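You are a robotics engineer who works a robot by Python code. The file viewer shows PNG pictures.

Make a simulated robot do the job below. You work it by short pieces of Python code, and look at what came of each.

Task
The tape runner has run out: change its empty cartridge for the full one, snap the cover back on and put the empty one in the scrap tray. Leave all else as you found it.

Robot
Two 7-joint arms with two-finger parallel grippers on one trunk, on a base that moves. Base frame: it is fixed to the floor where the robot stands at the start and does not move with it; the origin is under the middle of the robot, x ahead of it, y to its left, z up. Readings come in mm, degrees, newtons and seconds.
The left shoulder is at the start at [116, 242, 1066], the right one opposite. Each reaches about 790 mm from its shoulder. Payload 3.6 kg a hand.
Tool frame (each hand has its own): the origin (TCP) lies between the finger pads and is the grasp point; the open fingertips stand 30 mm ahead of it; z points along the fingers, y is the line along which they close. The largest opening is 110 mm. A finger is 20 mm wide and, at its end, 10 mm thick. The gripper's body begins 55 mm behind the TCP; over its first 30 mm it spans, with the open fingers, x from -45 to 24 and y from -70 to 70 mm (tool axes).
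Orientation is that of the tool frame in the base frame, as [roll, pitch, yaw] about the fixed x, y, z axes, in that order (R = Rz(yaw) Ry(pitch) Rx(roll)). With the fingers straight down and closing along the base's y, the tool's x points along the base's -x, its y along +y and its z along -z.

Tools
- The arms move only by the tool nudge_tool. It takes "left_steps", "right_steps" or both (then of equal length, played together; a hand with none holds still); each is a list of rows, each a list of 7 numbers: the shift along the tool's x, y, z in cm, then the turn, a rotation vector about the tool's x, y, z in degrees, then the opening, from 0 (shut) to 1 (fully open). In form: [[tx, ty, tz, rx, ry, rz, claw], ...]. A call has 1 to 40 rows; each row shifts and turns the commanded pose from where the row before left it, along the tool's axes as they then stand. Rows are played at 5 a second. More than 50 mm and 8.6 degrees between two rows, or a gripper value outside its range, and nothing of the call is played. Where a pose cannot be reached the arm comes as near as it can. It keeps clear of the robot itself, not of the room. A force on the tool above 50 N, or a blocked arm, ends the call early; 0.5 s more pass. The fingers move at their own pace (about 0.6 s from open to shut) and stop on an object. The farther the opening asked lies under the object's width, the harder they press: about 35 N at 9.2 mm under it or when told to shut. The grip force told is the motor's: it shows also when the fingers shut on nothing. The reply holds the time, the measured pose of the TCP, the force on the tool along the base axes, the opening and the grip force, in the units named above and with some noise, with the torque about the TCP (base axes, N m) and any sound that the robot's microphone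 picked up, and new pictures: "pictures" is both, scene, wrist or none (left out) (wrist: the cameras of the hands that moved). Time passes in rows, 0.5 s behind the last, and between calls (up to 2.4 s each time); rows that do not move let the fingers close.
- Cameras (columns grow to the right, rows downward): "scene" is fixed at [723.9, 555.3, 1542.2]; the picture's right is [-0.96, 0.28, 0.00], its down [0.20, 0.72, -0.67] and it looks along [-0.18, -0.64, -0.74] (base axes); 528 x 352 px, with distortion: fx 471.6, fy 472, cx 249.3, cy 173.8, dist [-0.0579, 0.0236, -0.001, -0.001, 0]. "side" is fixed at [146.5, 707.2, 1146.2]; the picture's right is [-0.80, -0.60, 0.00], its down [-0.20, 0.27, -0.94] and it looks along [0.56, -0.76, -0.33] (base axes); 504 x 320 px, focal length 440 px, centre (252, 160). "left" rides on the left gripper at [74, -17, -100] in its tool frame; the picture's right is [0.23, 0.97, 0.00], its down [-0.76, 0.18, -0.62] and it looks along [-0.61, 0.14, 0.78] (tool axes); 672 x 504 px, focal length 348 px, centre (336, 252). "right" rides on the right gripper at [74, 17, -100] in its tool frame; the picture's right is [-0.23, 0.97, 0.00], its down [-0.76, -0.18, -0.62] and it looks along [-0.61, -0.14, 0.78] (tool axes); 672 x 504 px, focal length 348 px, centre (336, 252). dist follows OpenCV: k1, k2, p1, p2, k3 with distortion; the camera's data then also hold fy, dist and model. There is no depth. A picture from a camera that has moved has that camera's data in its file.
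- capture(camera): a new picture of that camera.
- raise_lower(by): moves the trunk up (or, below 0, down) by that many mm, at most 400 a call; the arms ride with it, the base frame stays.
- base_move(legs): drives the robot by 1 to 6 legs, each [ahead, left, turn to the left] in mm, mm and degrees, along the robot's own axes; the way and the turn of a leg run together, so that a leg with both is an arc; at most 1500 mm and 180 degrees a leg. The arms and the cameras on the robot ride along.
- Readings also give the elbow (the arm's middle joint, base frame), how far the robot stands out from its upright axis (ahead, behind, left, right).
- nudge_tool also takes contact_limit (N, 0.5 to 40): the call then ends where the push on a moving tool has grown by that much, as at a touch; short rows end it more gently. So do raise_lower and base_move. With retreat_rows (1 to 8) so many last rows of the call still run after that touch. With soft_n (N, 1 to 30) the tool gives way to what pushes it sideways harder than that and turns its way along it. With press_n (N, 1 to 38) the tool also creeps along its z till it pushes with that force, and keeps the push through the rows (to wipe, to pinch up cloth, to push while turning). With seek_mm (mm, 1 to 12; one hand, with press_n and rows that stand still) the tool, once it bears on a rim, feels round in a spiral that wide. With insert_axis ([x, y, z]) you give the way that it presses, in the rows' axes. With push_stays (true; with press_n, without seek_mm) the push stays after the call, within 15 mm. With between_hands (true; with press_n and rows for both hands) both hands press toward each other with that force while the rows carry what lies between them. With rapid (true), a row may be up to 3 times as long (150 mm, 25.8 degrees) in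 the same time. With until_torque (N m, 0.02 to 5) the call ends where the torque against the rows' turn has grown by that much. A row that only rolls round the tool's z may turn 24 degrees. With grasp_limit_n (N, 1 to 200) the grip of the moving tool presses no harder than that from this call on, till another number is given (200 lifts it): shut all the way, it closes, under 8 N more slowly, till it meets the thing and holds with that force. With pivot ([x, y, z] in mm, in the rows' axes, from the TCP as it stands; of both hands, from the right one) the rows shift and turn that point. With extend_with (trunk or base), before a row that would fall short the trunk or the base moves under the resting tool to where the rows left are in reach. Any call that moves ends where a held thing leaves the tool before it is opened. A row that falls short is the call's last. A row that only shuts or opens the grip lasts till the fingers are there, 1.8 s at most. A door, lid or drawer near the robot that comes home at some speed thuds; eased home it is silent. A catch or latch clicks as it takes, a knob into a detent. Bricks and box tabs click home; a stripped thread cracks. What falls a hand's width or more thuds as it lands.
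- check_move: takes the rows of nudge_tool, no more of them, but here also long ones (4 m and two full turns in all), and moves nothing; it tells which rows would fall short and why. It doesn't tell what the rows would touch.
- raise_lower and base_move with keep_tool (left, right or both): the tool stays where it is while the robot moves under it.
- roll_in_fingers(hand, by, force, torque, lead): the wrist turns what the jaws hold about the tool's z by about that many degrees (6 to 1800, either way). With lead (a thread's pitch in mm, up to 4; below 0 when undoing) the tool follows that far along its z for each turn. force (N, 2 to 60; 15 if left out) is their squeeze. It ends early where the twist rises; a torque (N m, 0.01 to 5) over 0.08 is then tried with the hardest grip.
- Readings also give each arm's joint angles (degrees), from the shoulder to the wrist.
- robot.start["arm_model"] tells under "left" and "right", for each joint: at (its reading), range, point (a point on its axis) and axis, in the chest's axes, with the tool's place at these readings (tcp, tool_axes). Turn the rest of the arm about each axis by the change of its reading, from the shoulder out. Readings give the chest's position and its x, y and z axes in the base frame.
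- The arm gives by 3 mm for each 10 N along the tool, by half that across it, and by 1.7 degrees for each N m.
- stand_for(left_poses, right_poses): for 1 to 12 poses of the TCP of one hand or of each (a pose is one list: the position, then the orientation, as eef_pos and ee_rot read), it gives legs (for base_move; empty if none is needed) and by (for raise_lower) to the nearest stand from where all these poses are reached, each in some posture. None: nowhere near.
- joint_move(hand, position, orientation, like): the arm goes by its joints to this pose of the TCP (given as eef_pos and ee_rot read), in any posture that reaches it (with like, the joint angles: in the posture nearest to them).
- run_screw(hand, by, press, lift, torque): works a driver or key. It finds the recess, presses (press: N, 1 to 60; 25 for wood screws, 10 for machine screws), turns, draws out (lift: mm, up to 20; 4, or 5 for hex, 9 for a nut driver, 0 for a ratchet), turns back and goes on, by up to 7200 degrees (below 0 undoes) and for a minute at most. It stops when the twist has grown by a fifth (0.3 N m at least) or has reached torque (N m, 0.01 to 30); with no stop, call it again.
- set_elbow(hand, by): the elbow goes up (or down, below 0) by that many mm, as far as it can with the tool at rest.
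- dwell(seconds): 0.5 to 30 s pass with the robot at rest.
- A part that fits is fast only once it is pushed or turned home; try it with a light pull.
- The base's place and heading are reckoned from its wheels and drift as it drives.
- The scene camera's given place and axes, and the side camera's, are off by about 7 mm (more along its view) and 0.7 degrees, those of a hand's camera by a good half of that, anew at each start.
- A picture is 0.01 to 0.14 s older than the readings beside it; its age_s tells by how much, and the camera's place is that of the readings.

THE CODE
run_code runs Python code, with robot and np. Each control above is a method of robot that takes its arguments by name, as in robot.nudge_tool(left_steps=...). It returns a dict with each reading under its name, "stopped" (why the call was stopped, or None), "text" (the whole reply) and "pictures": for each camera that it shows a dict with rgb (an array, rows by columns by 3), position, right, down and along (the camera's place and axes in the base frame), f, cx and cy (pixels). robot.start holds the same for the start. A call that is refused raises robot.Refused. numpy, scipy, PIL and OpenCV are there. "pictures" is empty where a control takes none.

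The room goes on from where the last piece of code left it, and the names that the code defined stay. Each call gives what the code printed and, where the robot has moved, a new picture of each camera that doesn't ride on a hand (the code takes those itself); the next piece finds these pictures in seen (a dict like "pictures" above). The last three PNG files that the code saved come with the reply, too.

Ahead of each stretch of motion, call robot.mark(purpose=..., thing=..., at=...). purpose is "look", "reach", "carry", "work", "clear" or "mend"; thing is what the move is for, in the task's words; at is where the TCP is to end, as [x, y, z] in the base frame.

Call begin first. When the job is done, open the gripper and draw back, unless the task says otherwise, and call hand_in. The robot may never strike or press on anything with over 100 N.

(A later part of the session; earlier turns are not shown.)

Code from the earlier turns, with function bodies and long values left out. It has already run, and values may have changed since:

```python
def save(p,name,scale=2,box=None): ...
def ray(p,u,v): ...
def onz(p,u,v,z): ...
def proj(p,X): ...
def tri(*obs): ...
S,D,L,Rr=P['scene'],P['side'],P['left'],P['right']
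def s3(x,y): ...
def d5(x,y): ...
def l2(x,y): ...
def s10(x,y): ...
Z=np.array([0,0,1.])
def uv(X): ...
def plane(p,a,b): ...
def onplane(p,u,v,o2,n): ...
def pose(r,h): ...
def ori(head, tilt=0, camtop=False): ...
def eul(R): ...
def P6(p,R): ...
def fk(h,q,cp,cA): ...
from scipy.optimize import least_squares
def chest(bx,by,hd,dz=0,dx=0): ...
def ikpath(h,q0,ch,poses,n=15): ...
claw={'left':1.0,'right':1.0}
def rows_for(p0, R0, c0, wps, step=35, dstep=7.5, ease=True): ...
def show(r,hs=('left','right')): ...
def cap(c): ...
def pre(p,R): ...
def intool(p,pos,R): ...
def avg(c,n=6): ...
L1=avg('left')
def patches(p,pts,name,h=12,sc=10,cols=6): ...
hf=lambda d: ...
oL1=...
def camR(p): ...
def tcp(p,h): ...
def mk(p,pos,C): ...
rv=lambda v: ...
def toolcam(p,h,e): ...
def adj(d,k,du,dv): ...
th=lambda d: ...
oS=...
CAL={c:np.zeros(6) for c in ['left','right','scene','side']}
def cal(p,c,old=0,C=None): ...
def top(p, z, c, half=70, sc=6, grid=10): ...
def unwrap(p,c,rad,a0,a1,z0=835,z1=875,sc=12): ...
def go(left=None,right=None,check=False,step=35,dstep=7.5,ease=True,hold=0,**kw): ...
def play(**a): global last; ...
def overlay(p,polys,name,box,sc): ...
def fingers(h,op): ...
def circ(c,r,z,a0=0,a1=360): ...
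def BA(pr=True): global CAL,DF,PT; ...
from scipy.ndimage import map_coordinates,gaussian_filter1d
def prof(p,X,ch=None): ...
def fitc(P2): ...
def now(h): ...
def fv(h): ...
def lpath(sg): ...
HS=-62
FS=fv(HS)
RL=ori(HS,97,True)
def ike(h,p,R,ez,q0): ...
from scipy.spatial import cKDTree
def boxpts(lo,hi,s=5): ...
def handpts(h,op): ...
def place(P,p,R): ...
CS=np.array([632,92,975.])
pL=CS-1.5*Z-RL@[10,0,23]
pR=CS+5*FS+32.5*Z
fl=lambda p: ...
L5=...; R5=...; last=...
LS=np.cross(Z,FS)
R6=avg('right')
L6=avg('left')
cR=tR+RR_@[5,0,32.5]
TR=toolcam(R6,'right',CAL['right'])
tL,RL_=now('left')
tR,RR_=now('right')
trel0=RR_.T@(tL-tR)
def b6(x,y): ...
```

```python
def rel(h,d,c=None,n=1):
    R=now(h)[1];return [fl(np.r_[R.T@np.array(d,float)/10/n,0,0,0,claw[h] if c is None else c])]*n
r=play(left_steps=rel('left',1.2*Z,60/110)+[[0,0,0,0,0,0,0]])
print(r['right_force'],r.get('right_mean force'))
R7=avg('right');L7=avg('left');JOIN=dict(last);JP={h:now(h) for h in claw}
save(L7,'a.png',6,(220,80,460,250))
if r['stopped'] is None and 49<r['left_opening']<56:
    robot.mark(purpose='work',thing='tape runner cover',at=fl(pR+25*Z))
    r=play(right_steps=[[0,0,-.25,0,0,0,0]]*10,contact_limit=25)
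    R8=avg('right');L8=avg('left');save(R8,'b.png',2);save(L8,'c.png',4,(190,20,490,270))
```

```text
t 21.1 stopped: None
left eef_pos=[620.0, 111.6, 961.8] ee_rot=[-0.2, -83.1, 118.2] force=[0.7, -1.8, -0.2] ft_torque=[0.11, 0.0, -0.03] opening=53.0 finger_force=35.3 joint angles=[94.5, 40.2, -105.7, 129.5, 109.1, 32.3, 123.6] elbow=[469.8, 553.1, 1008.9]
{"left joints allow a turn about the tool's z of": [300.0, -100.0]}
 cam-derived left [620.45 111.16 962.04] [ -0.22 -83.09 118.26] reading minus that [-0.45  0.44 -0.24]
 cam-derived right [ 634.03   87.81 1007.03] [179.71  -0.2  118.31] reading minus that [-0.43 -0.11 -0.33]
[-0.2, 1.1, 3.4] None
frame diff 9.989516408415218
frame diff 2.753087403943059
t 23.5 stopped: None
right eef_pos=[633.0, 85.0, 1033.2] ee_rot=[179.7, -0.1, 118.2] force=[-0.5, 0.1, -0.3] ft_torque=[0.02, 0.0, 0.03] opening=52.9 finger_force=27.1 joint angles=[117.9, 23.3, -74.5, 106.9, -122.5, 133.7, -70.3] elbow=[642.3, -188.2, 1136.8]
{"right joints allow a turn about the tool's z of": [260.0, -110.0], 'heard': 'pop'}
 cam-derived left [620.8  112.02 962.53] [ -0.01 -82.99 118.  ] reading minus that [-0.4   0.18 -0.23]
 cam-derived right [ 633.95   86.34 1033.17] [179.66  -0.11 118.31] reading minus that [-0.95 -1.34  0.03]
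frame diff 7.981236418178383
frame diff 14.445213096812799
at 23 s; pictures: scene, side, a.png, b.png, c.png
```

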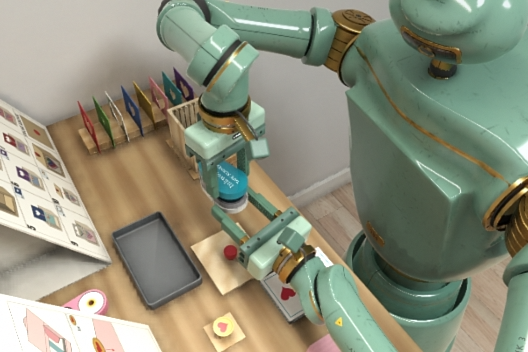

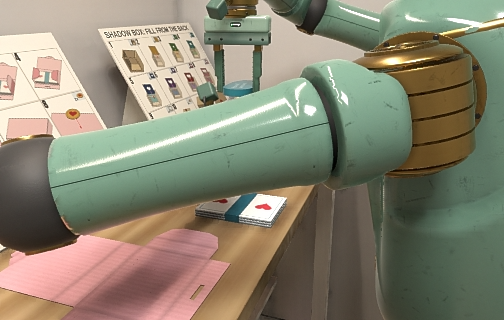

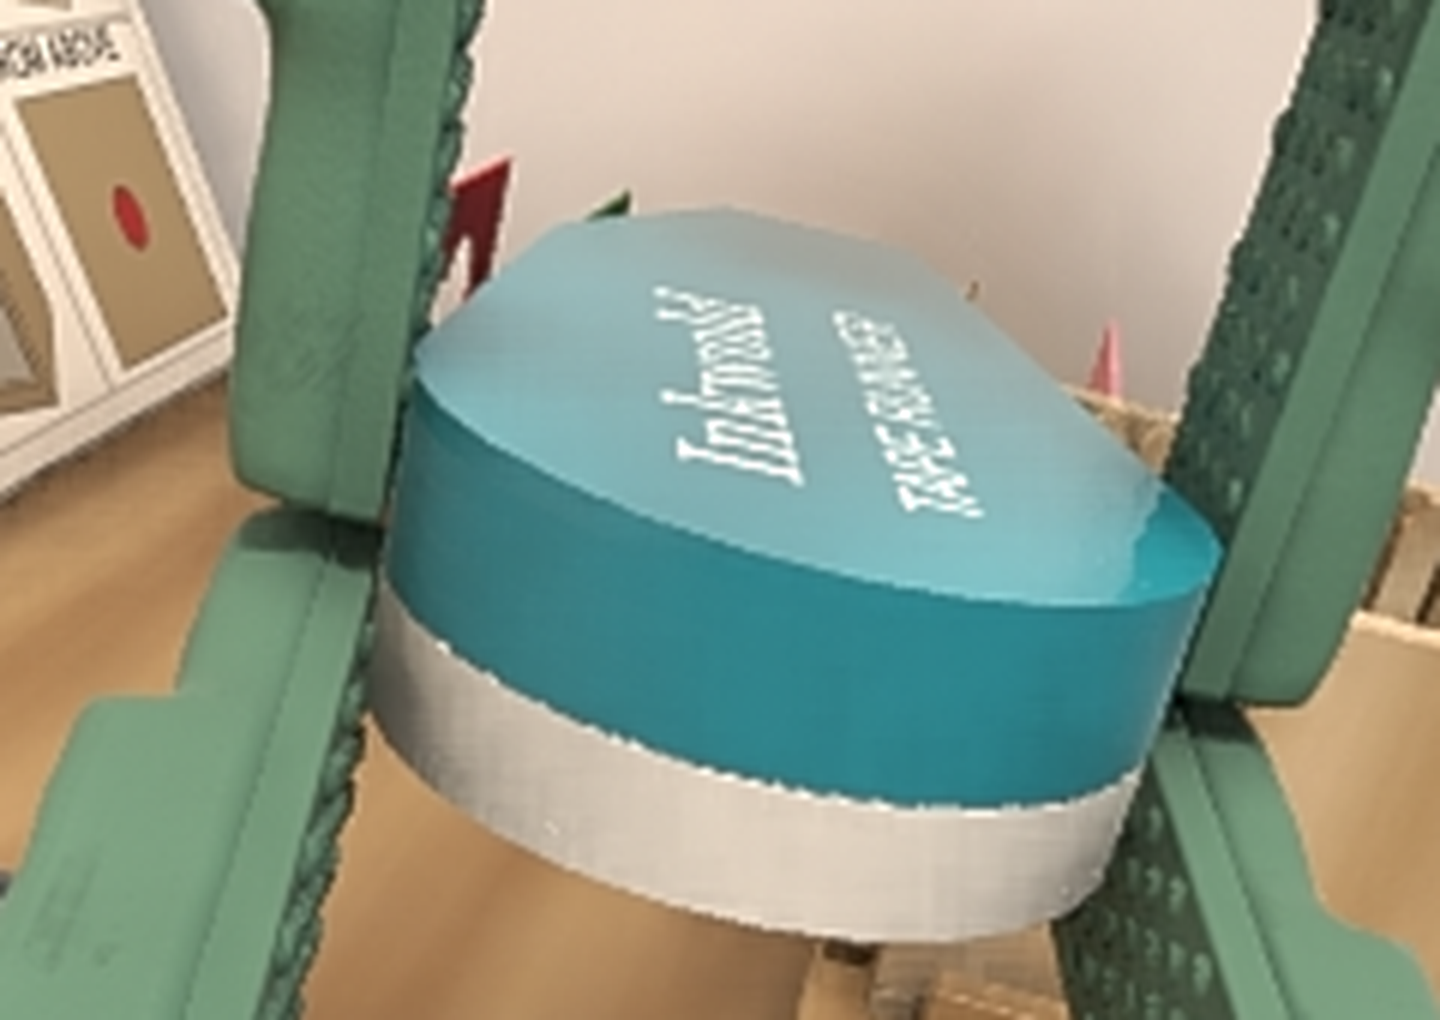

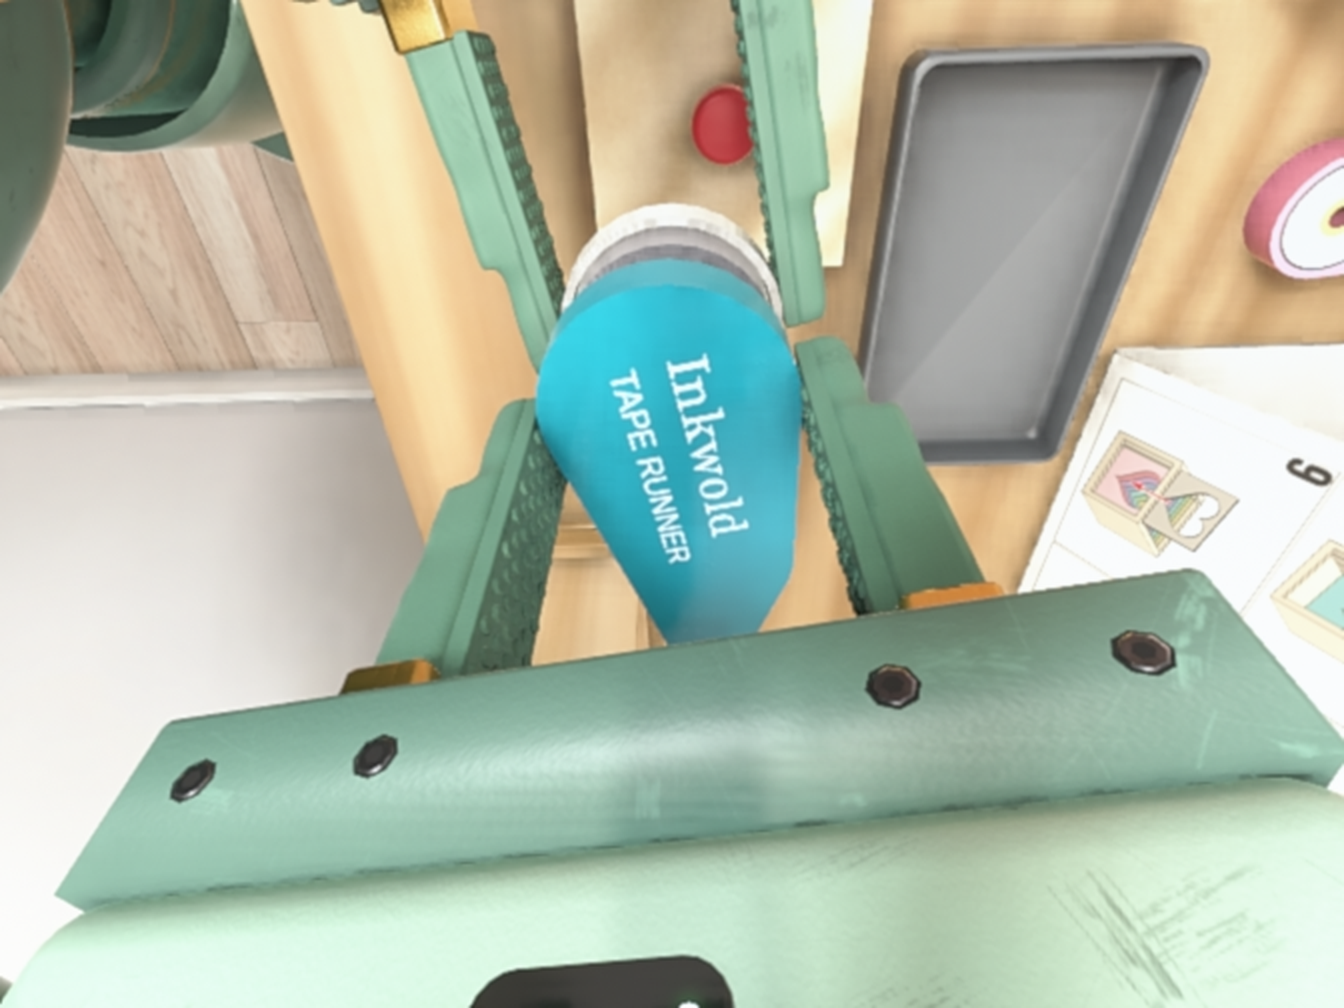

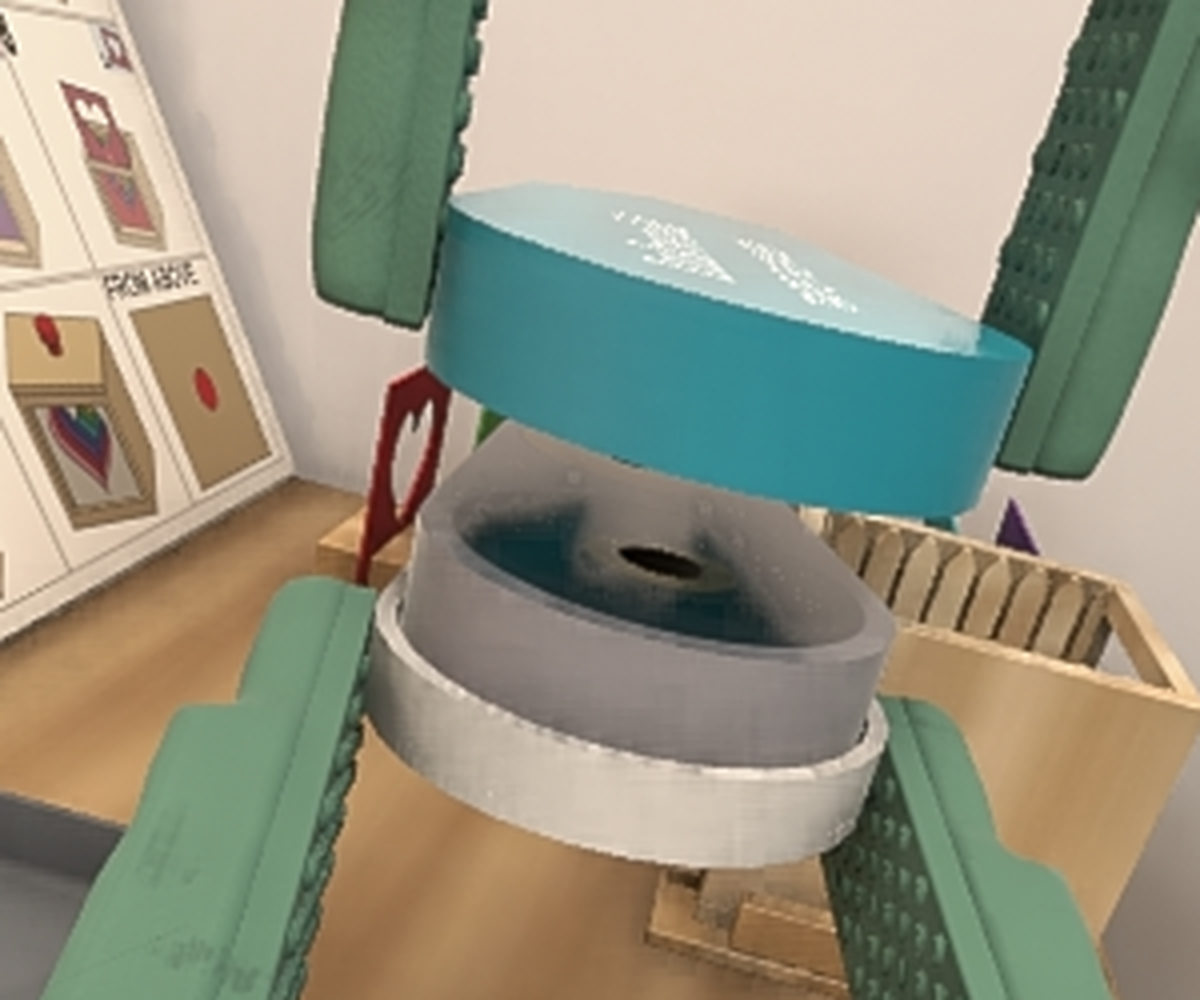

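```python
pC=np.array([767,-69,873.])
robot.mark(purpose='carry',thing='tape runner cover',at=fl(pC))
r=go(right=[([700,30,1033],ori(HS)),([760,-58,975],ori(HS)),(pC+10*Z,ori(HS))],step=35)
print(uv(np.array(r['right_elbow'])))
if r['stopped'] is None and r['right_elbow'][2]>1010:
    r=play(right_steps=[[0,0,.2,0,0,0,0]]*6,contact_limit=2.5)
R9=avg('right');L9=avg('left');save(R9,'a.png',2);save(L9,'b.png',6,(220,80,460,250))
```

```text
t 26.0 stopped: None
right eef_pos=[766.2, -69.5, 882.6] ee_rot=[-179.9, 0.0, 117.8] force=[0.3, 1.1, -0.9] ft_torque=[0.0, 0.02, -0.01] opening=52.9 finger_force=27.3 joint angles=[102.7, 47.1, -84.6, 99.3, -129.5, 114.8, -93.9] elbow=[604.5, -309.2, 1055.2]
{"right joints allow a turn about the tool's z of": [280.0, -80.0]}
 cam-derived left [620.91 112.03 962.58] [ -0.06 -83.   118.06] reading minus that [-0.41  0.17 -0.18]
 cam-derived right [766.75 -69.43 881.86] [-179.82    0.02  117.87] reading minus that [-0.55 -0.07  0.74]
[ 487.68 -472.43 1055.2 ]
t 27.9 stopped: stopped in row 6 (right hand): the force on the tool changed by as much as was asked; the commanded pose now lies on the row's line, as far along as the tool got
right eef_pos=[766.5, -69.6, 872.5] ee_rot=[-179.8, 0.0, 117.8] force=[-0.2, 0.0, -0.6] ft_torque=[0.01, 0.01, -0.04] opening=52.9 finger_force=27.2 joint angles=[101.6, 46.9, -84.7, 99.0, -129.7, 113.7, -93.4] elbow=[605.8, -310.4, 1048.1]
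{"right joints allow a turn about the tool's z of": [280.0, -80.0], 'stopped in row 6 (right hand)': "the force on the tool changed by as much as was asked; the commanded pose now lies on the row's line, as far along as the tool got"}
 cam-derived left [620.9  112.03 962.48] [  0.1  -83.   117.95] reading minus that [-0.4   0.17 -0.18]
 cam-derived right [767.11 -69.36 872.48] [-179.76    0.03  117.84] reading minus that [-0.61 -0.24  0.02]
frame diff 8.743783856135046
frame diff 14.90388991244646
at 28 s; pictures: scene, side, a.png, b.png
```

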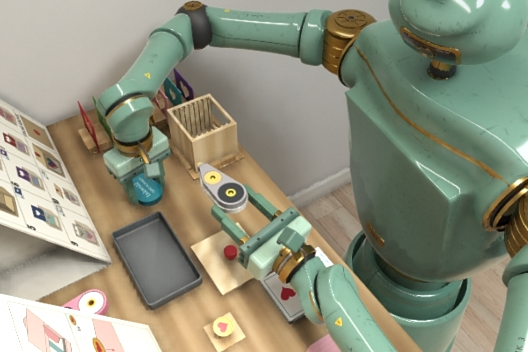

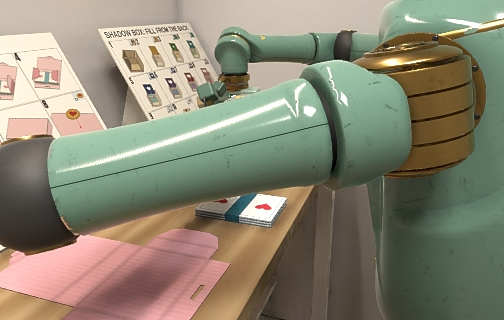

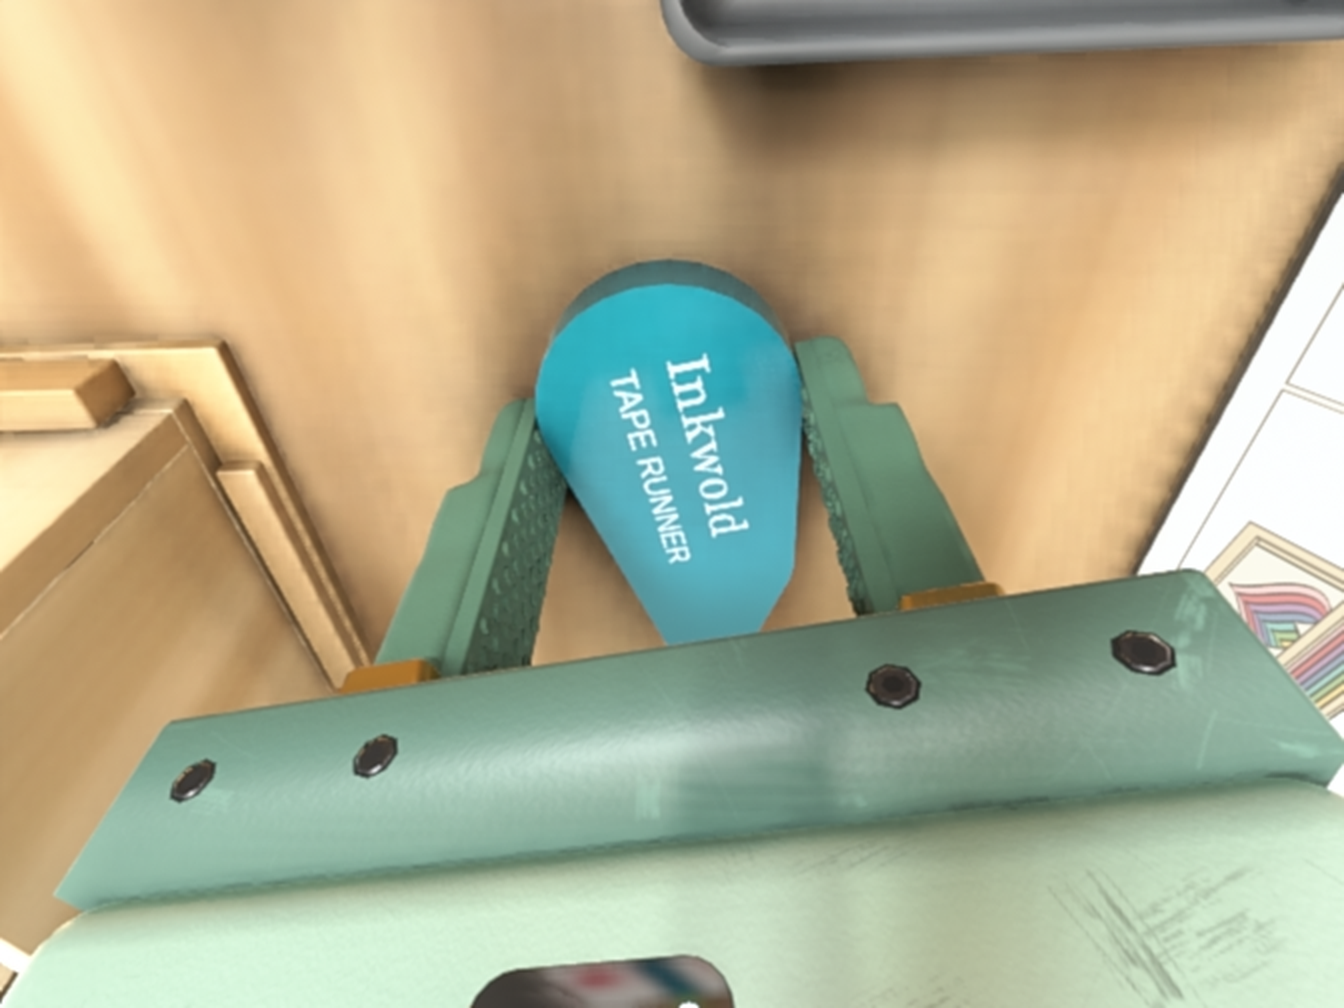

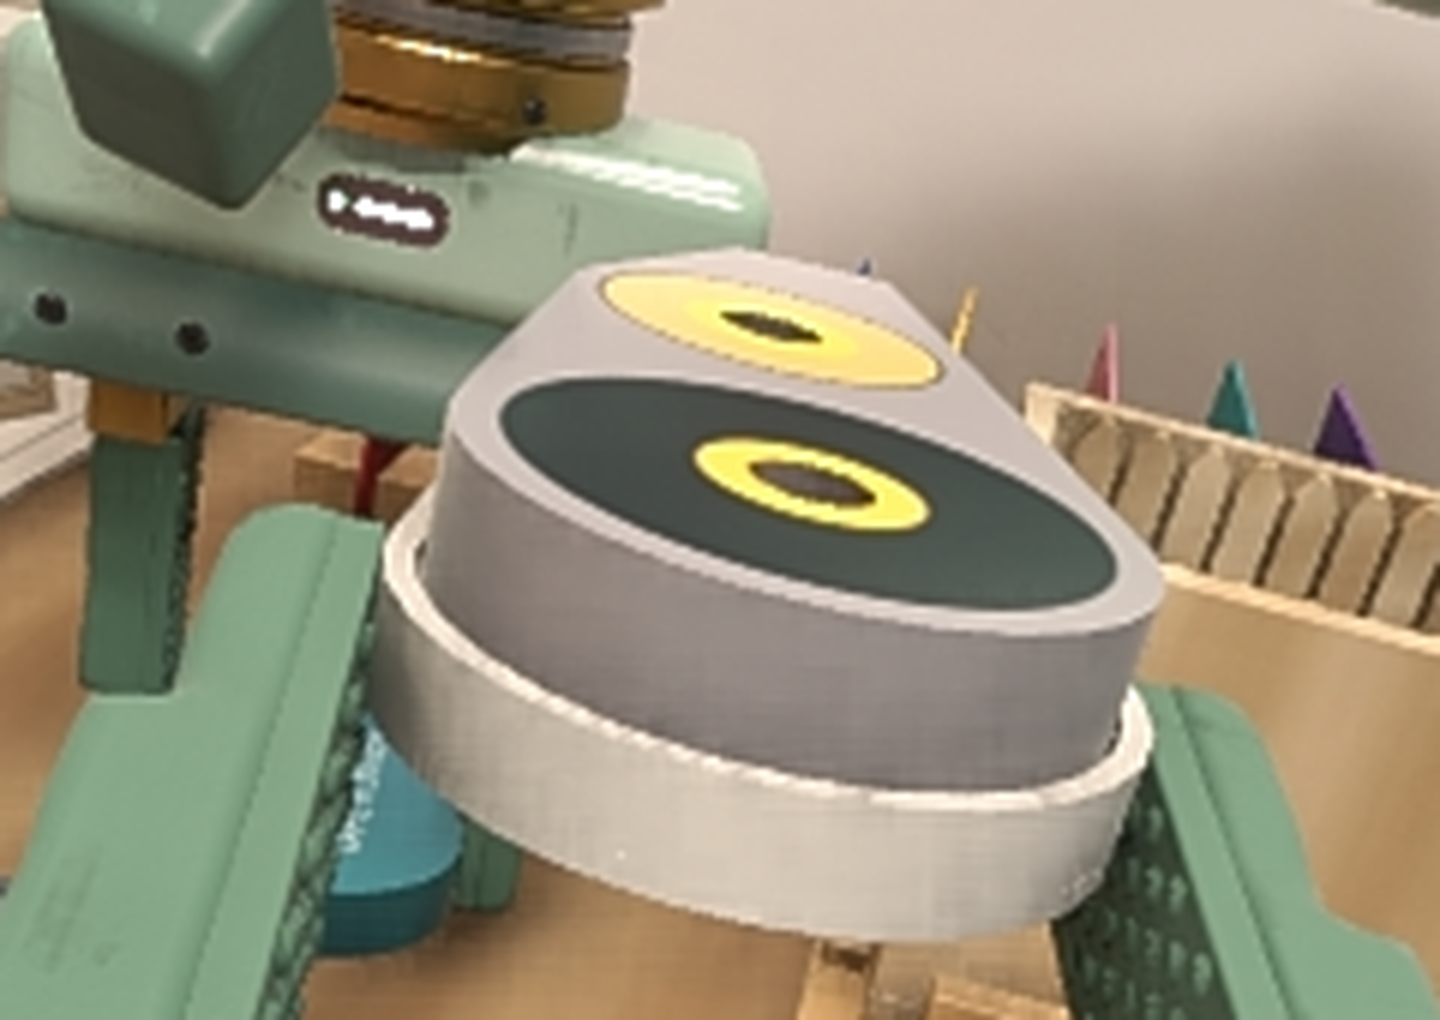

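```python
COVER=now('right')
cR8,cR6,cR5,cL5,cL1,cS,cD=cal(R8,'right'),cal(R6,'right'),cal(R5,'right'),cal(L5,'left'),cal(L1,'left'),cal(S,'scene'),cal(D,'side')
X,e=tri((cR8,558,175.5),(cR6,572,189),(cR5,588.5,119),(cS,668/6,190+436/6),(cL5,116,199));print('b1 corner',uv(X),e)
plR=plane(cR8,(558,175.5),(672,212))
for px in [(225,385),(100,170),(0,8)]: print('b1 edge',uv(onplane(cL5,px[0]/2,px[1]/2,*plR)))
print('b1 foot',[uv(onz(cR8,*px,842)) for px in [(560,174),(672,172)]])
print('b2',uv(PT['b2']))
plL=plane(cL1,(562,194.5),(672,305))
for px in [(890,812),(400,708),(0,622)]: print('b2 edge',uv(onplane(cS,px[0]/6,190+px[1]/6,*plL)))
r1=onz(cL1,*oL1['reel'],857);r2=onz(cL1,*oL1['reel2'],857);print(r1,r2,uv(r1),np.degrees(np.arctan2(*(r2-r1)[1::-1])),np.linalg.norm(r2-r1))
print(tri((cL1,*oL1['reel']),(cR8,670,108),(cS,*oS['reel'])))
top(cR8,857,(880,140),80,6).save('a.png');top(cL1,857,(880,140),80,6).save('b.png')
for tilt in (8,12,16):
    go(right=[([760,-50,1000],ori(HS)),([800,130,1000],ori(5,tilt)),(np.array([886,152,848])-30*ori(5,tilt)[:,2],ori(5,tilt))],check=True)
    Rt=ori(HS,tilt);go(right=[([760,-50,1050],ori(HS)),(CS+5*FS+45*Z-30*Rt[:,2],Rt),(CS+5*FS+3*Z-30*Rt[:,2],Rt)],check=True)
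    print('to left hand',cKDTree(place(handpts('left',53)[2000:],*now('left'))).query(place(handpts('right',47)[2000:],CS+5*FS+3*Z-30*Rt[:,2],Rt))[0].min())
```

```text
b1 corner [ 830.5  -172.78  848.79] [1.8, 1.7, 0.8, 2.1, 2.1]
b1 edge [ 825.21 -165.62  860.8 ]
b1 edge [ 853.72 -152.03  942.54]
b1 edge [ 873.17 -145.95  987.07]
b1 foot [array([ 836.63, -172.94,  842.  ]), array([ 938.71, -174.1 ,  842.  ])]
b2 [825.12 -36.73 844.89]
b2 edge [824.61 -40.02 838.12]
b2 edge [911.75 -40.13 992.17]
b2 edge [ 962.13  -40.72 1079.82]
[884.57 147.87 857.  ] [926.86 159.84 857.  ] [ 889.15 -117.21  857.  ] 15.799603973187434 43.951685638587236
(array([881.36, 151.82, 859.83]), [1.7, 1.5, 1.0])
19 rows: every row is in reach
14 rows: every row is in reach
to left hand 51.428984787085255
19 rows: every row is in reach
14 rows: every row is in reach
to left hand 41.16235027356534
20 rows: every row is in reach
14 rows: every row is in reach
to left hand 30.846551817815225
at 28 s; pictures: scene, side, a.png, b.png
```

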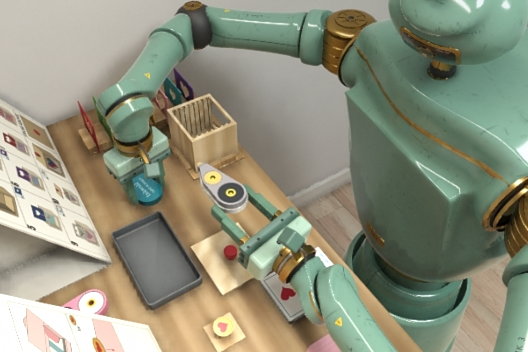

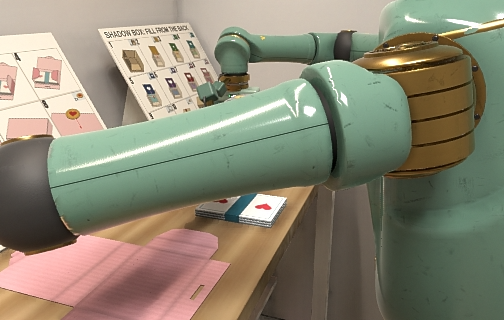

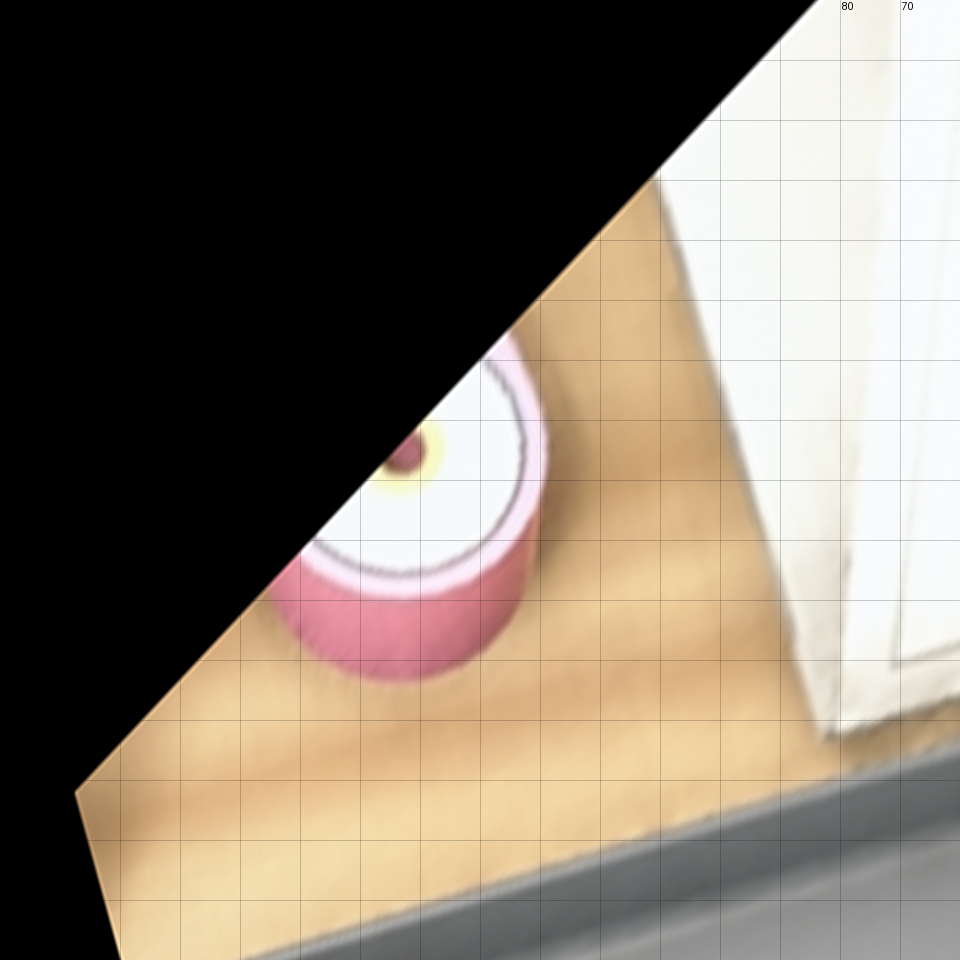

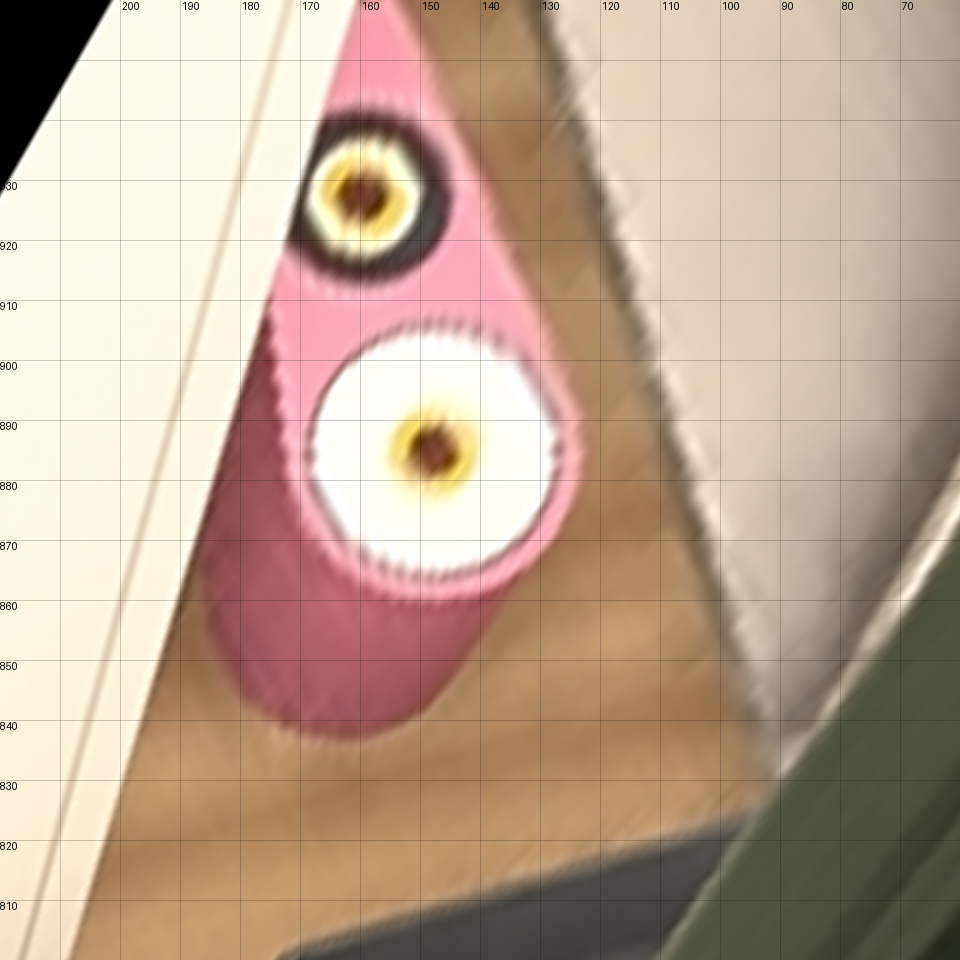

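```python
tLj,RLj=JP['left'];tRj,RRj=JP['right']
CB=tRj+RRj@[5,0,32.5]+0.6*Z;print('body rim centre',CB)
RT=ori(-61.8,12);pE=CB+5*FS+4*Z-30*RT[:,2]
robot.mark(purpose='clear',thing='tape runner cover',at=[767,-69,905])
r=play(right_steps=[[0,0,0,0,0,0,66/110]])
R10=avg('right',3)
robot.mark(purpose='reach',thing='empty cartridge',at=fl(pE))
r=go(right=[([767,-69,925],ori(HS)),([752,-52,1020],ori(HS,4)),([680,35,1050],RT),(pE+30*Z,RT),(pE+14*Z,RT,62)],step=35)
R11=avg('right');L11=avg('left');save(R11,'a.png',2);save(L11,'b.png',4,(190,20,490,270))
```

```text
body rim centre [631.75  92.39 975.15]
t 28.6 stopped: None
right eef_pos=[765.6, -70.5, 872.8] ee_rot=[-179.8, 0.0, 117.8] force=[0.5, -0.4, -0.4] ft_torque=[0.0, 0.02, 0.01] opening=66.0 finger_force=0.1 joint angles=[101.5, 46.8, -84.7, 99.0, -129.7, 113.6, -93.3] elbow=[605.8, -310.4, 1048.1]
{'left_mean force': [-0.58, -0.35, 0.14], 'right_mean force': [-0.08, -0.19, -0.31], "right joints allow a turn about the tool's z of": [280.0, -80.0]}
 cam-derived left [620.95 112.03 962.53] [  0.02 -83.   117.97] reading minus that [-0.35  0.17 -0.23]
 cam-derived right [766.04 -69.05 872.83] [-179.7     0.02  117.82] reading minus that [-0.44 -1.45 -0.03]
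frame diff 10.98553339159738
t 31.6 stopped: None
right eef_pos=[629.7, 93.3, 1021.4] ee_rot=[-180.0, 12.0, 118.4] force=[-0.2, 0.5, 0.9] ft_torque=[-0.02, -0.01, 0.0] opening=63.0 finger_force=0.1 joint angles=[122.6, 16.9, -81.7, 105.4, -129.2, 141.0, -73.0] elbow=[638.8, -156.3, 1159.7]
{"right joints allow a turn about the tool's z of": [260.0, -110.0]}
 cam-derived left [620.9  112.12 962.53] [ -0.01 -82.99 118.  ] reading minus that [-0.4   0.18 -0.23]
 cam-derived right [ 630.12   93.12 1021.77] [-179.93   12.01  118.45] reading minus that [-0.42  0.18 -0.37]
frame diff 2.1730087868480727
frame diff 5.63457420005039
at 32 s; pictures: scene, side, a.png, b.png
```

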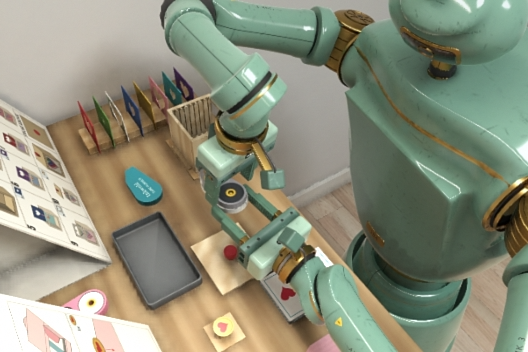

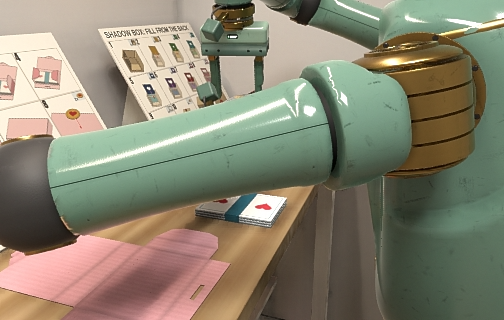

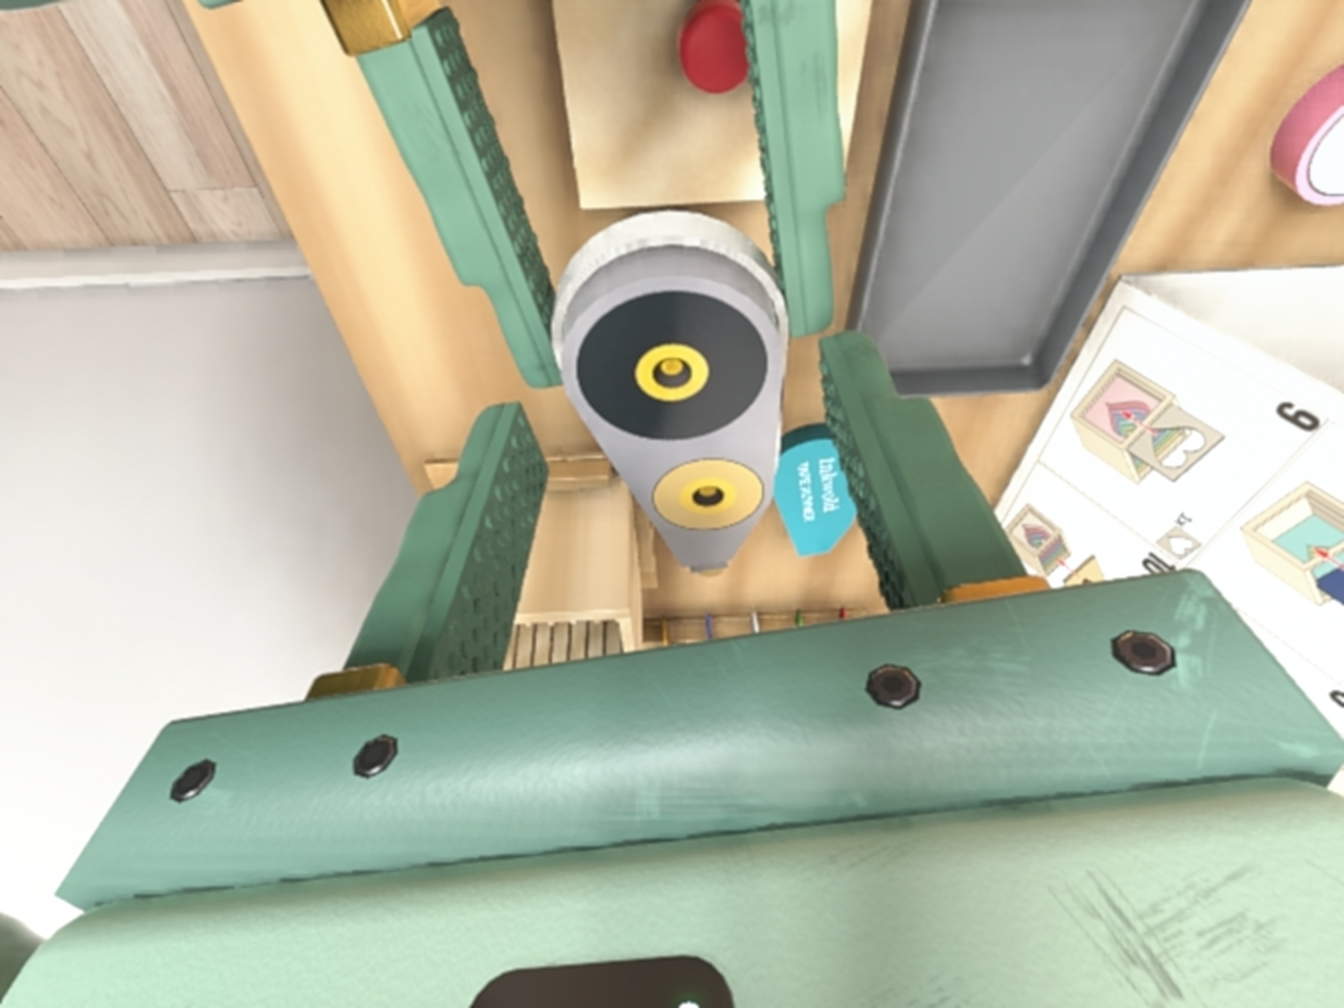

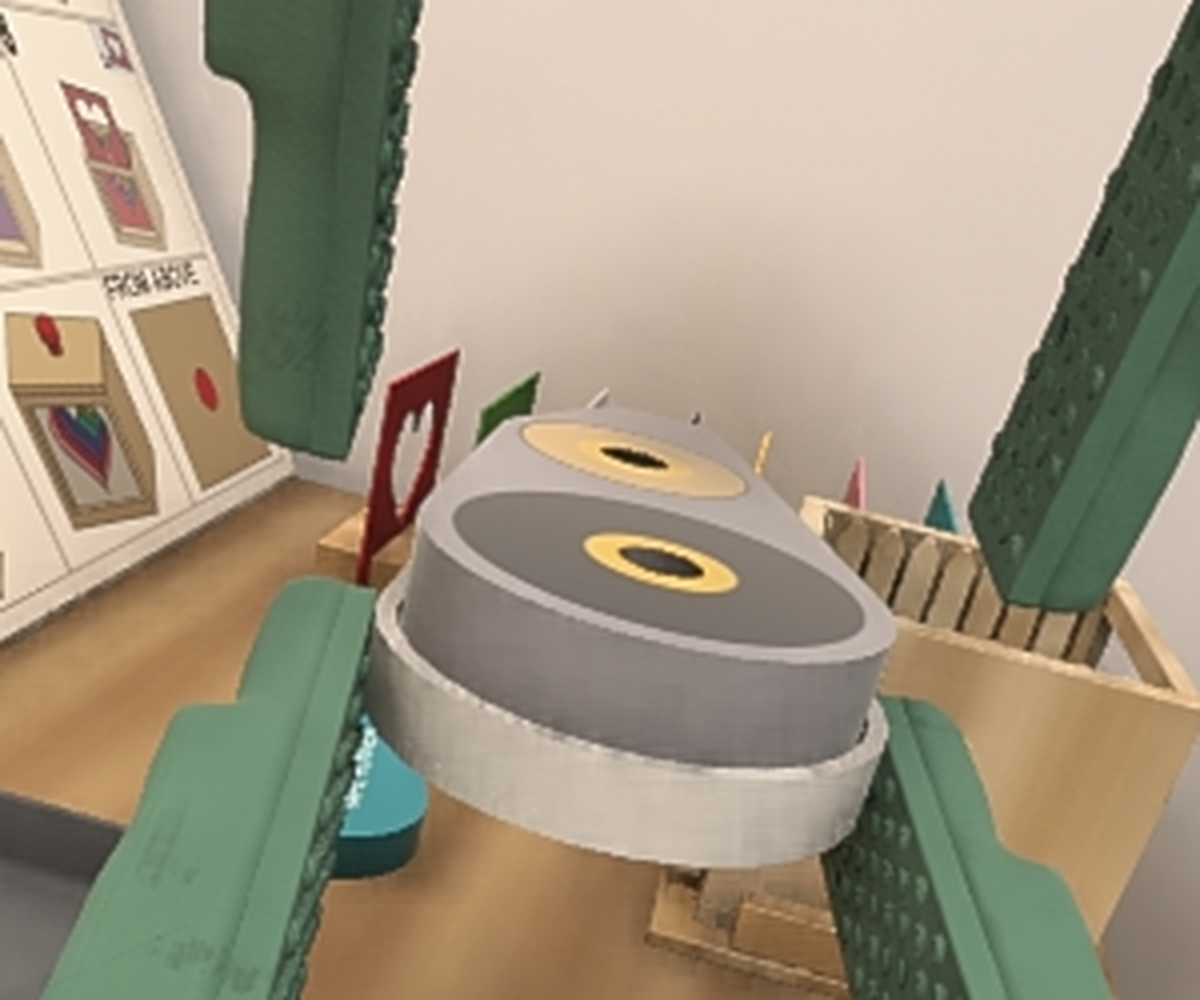

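```python
def ringfit(p,c0,rad,z,win=1.5,a0=0,a1=360,R=np.eye(3),it=3,chw=None):
    # circle edge in a level plane (or plane R): returns centre, radius, rms
    c=np.array([c0[0],c0[1],z],float);r_=rad
    for _ in range(it):
        pts=[]
        for an in np.radians(np.linspace(a0,a1,48)):
            rr=np.arange(r_-win-.5,r_+win+.5,.05);d=np.array([np.cos(an),np.sin(an),0])
            v=prof(p,c+rr[:,None]*(R@d));g=gaussian_filter1d(v,4,axis=0,order=1)
            g=np.linalg.norm(g,axis=1) if chw is None else g@np.array(chw)
            g=g[10:-10];w=np.clip(g-.7*g.max(),0,None)*(abs(np.arange(len(g))-g.argmax())<14);pts.append((rr[10:-10]@w/max(w.sum(),1e-9))*d)
        P2=np.array(pts)[:,:2];s=least_squares(lambda x:np.linalg.norm(P2-x[:2],axis=1)-x[2],[0,0,r_],loss='cauchy',f_scale=.15)
        c=c+R@np.r_[s.x[:2],0];r_=s.x[2]
    return c,round(r_,2),round(float(np.median(abs(s.fun))),2)
cR,cL=cal(R11,'right'),cal(L11,'left')
h1,e1=tri((cR,336,186.3),(cL,190+660/4,20+563/4));h2,e2=tri((cR,354,247.5),(cL,190+634/4,20+458/4));print(h1,e1,h2,e2)
H={}
for n,c in (('R',cR),('L',cL)):
    H[n]=[ringfit(c,h1,20.7,h1[2],2.5),ringfit(c,h1,8,h1[2],2),ringfit(c,h2,14.5,h2[2],2),ringfit(c,h2,4.2,h2[2],2)];print(n,H[n])
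for i in (0,3): print(tri((cR,*proj(cR,H['R'][i][0])[0]),(cL,*proj(cL,H['L'][i][0])[0])))
print(np.degrees(np.arctan2(*(h2-h1)[1::-1])),np.linalg.norm(h2-h1))
top(cR,h1[2],(648,65),65,8).save('a.png')
```

```text
[631.57  92.36 986.96] [0.1, 0.1] [651.84  54.94 987.  ] [0.2, 0.2]
R [(array([631.84,  92.19, 986.96]), np.float64(20.46), 0.07), (array([631.76,  92.14, 986.96]), np.float64(7.8), 0.02), (array([652.3 ,  54.45, 987.  ]), np.float64(14.05), 0.05), (array([652.27,  54.5 , 987.  ]), np.float64(4.14), 0.06)]
L [(array([631.56,  91.87, 986.96]), np.float64(20.45), 0.24), (array([631.48,  91.88, 986.96]), np.float64(7.62), 0.09), (array([651.52,  54.98, 987.  ]), np.float64(13.92), 0.32), (array([651.62,  54.79, 987.  ]), np.float64(4.1), 0.13)]
(array([631.65,  92.18, 987.03]), [0.2, 0.2])
(array([652.11,  54.25, 986.86]), [0.2, 0.2])
-61.55264839693613 42.56527437528784
at 32 s; pictures: a.png
```

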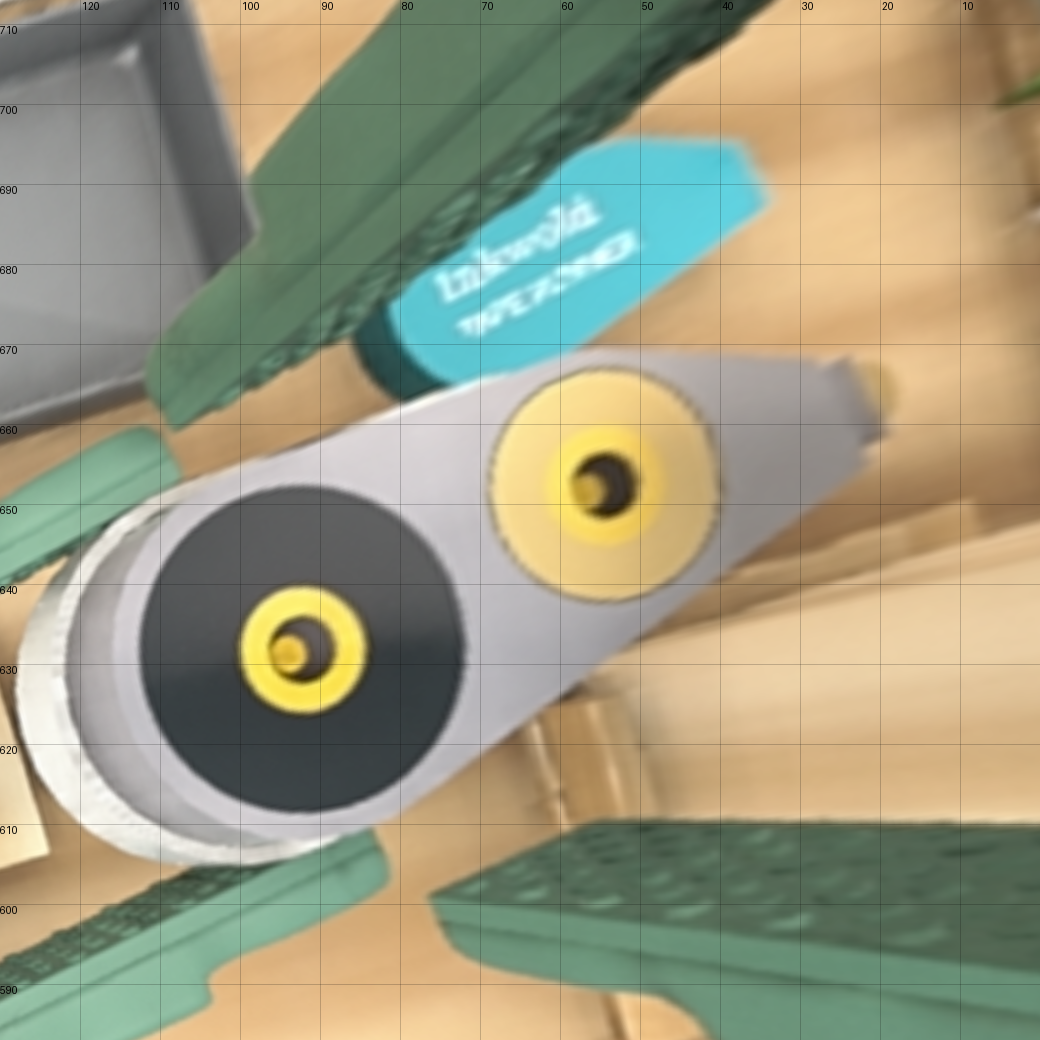

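```python
H1=np.array([631.7,92.2,987.]);H2=np.array([652.2,54.4,987.]);HB=-61.5;FB=fv(HB);RT=ori(HB,12)
pE=H1+4*FB-7*Z-30*RT[:,2]
r=go(right=[(pE,RT,56)],step=8)
r=play(right_steps=[[0,0,0,0,0,0,0]])
R12=avg('right');L12=avg('left');EG=now('right');save(L12,'a.png',4,(190,20,490,270))
if r['stopped'] is None and 44<r['right_opening']<50:
    robot.mark(purpose='work',thing='empty cartridge',at=fl(pE+25*Z))
    r=play(right_steps=rel('right',25*Z,0,8),contact_limit=20)
    R13=avg('right');L13=avg('left');save(R13,'b.png',2);save(L13,'c.png',4,(190,20,490,270))
```

```text
t 32.6 stopped: None
right eef_pos=[629.9, 95.1, 1009.7] ee_rot=[179.9, 12.1, 118.4] force=[1.1, 0.6, -0.1] ft_torque=[-0.04, 0.0, 0.01] opening=56.1 finger_force=0.1 joint angles=[121.0, 16.8, -82.3, 106.2, -130.0, 139.8, -71.6] elbow=[638.2, -151.6, 1150.4]
{"right joints allow a turn about the tool's z of": [260.0, -110.0]}
 cam-derived left [621.   112.13 962.43] [  0.1 -83.  117.9] reading minus that [-0.4   0.17 -0.23]
 cam-derived right [ 630.21   95.5  1009.02] [179.92  12.11 118.39] reading minus that [-0.31 -0.4   0.68]
t 33.7 stopped: None
right eef_pos=[629.2, 94.5, 1009.2] ee_rot=[179.9, 12.1, 118.4] force=[0.2, -0.1, 0.7] ft_torque=[0.03, 0.01, 0.01] opening=47.9 finger_force=28.1 joint angles=[120.9, 16.9, -82.2, 106.4, -129.9, 139.8, -71.5] elbow=[640.6, -156.7, 1151.9]
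{'left_mean force': [-0.14, 0.01, -0.08], 'right_mean force': [-0.33, 0.11, 0.04], "right joints allow a turn about the tool's z of": [260.0, -110.0]}
 cam-derived left [620.88 112.02 962.42] [  0.21 -82.96 117.83] reading minus that [-0.38  0.18 -0.22]
 cam-derived right [ 629.56   94.95 1008.55] [179.96  12.09 118.4 ] reading minus that [-0.36 -0.45  0.65]
frame diff 14.220295178256487
frame diff 7.819730843726379
t 35.7 stopped: None
right eef_pos=[631.4, 93.8, 1034.7] ee_rot=[-180.0, 12.1, 118.4] force=[0.0, -0.2, 0.3] ft_torque=[0.0, 0.03, 0.0] opening=47.9 finger_force=28.1 joint angles=[124.9, 16.7, -82.1, 104.0, -127.5, 141.2, -74.2] elbow=[634.0, -156.0, 1169.9]
{"right joints allow a turn about the tool's z of": [260.0, -100.0]}
 cam-derived left [620.91 112.12 962.5 ] [  0.02 -82.94 117.92] reading minus that [-0.41  0.18 -0.2 ]
 cam-derived right [ 631.     93.93 1035.11] [-179.93   12.11  118.41] reading minus that [ 0.4  -0.13 -0.41]
frame diff 3.0530330766565887
frame diff 6.853902903754094
at 36 s; pictures: scene, side, a.png, b.png, c.png
```

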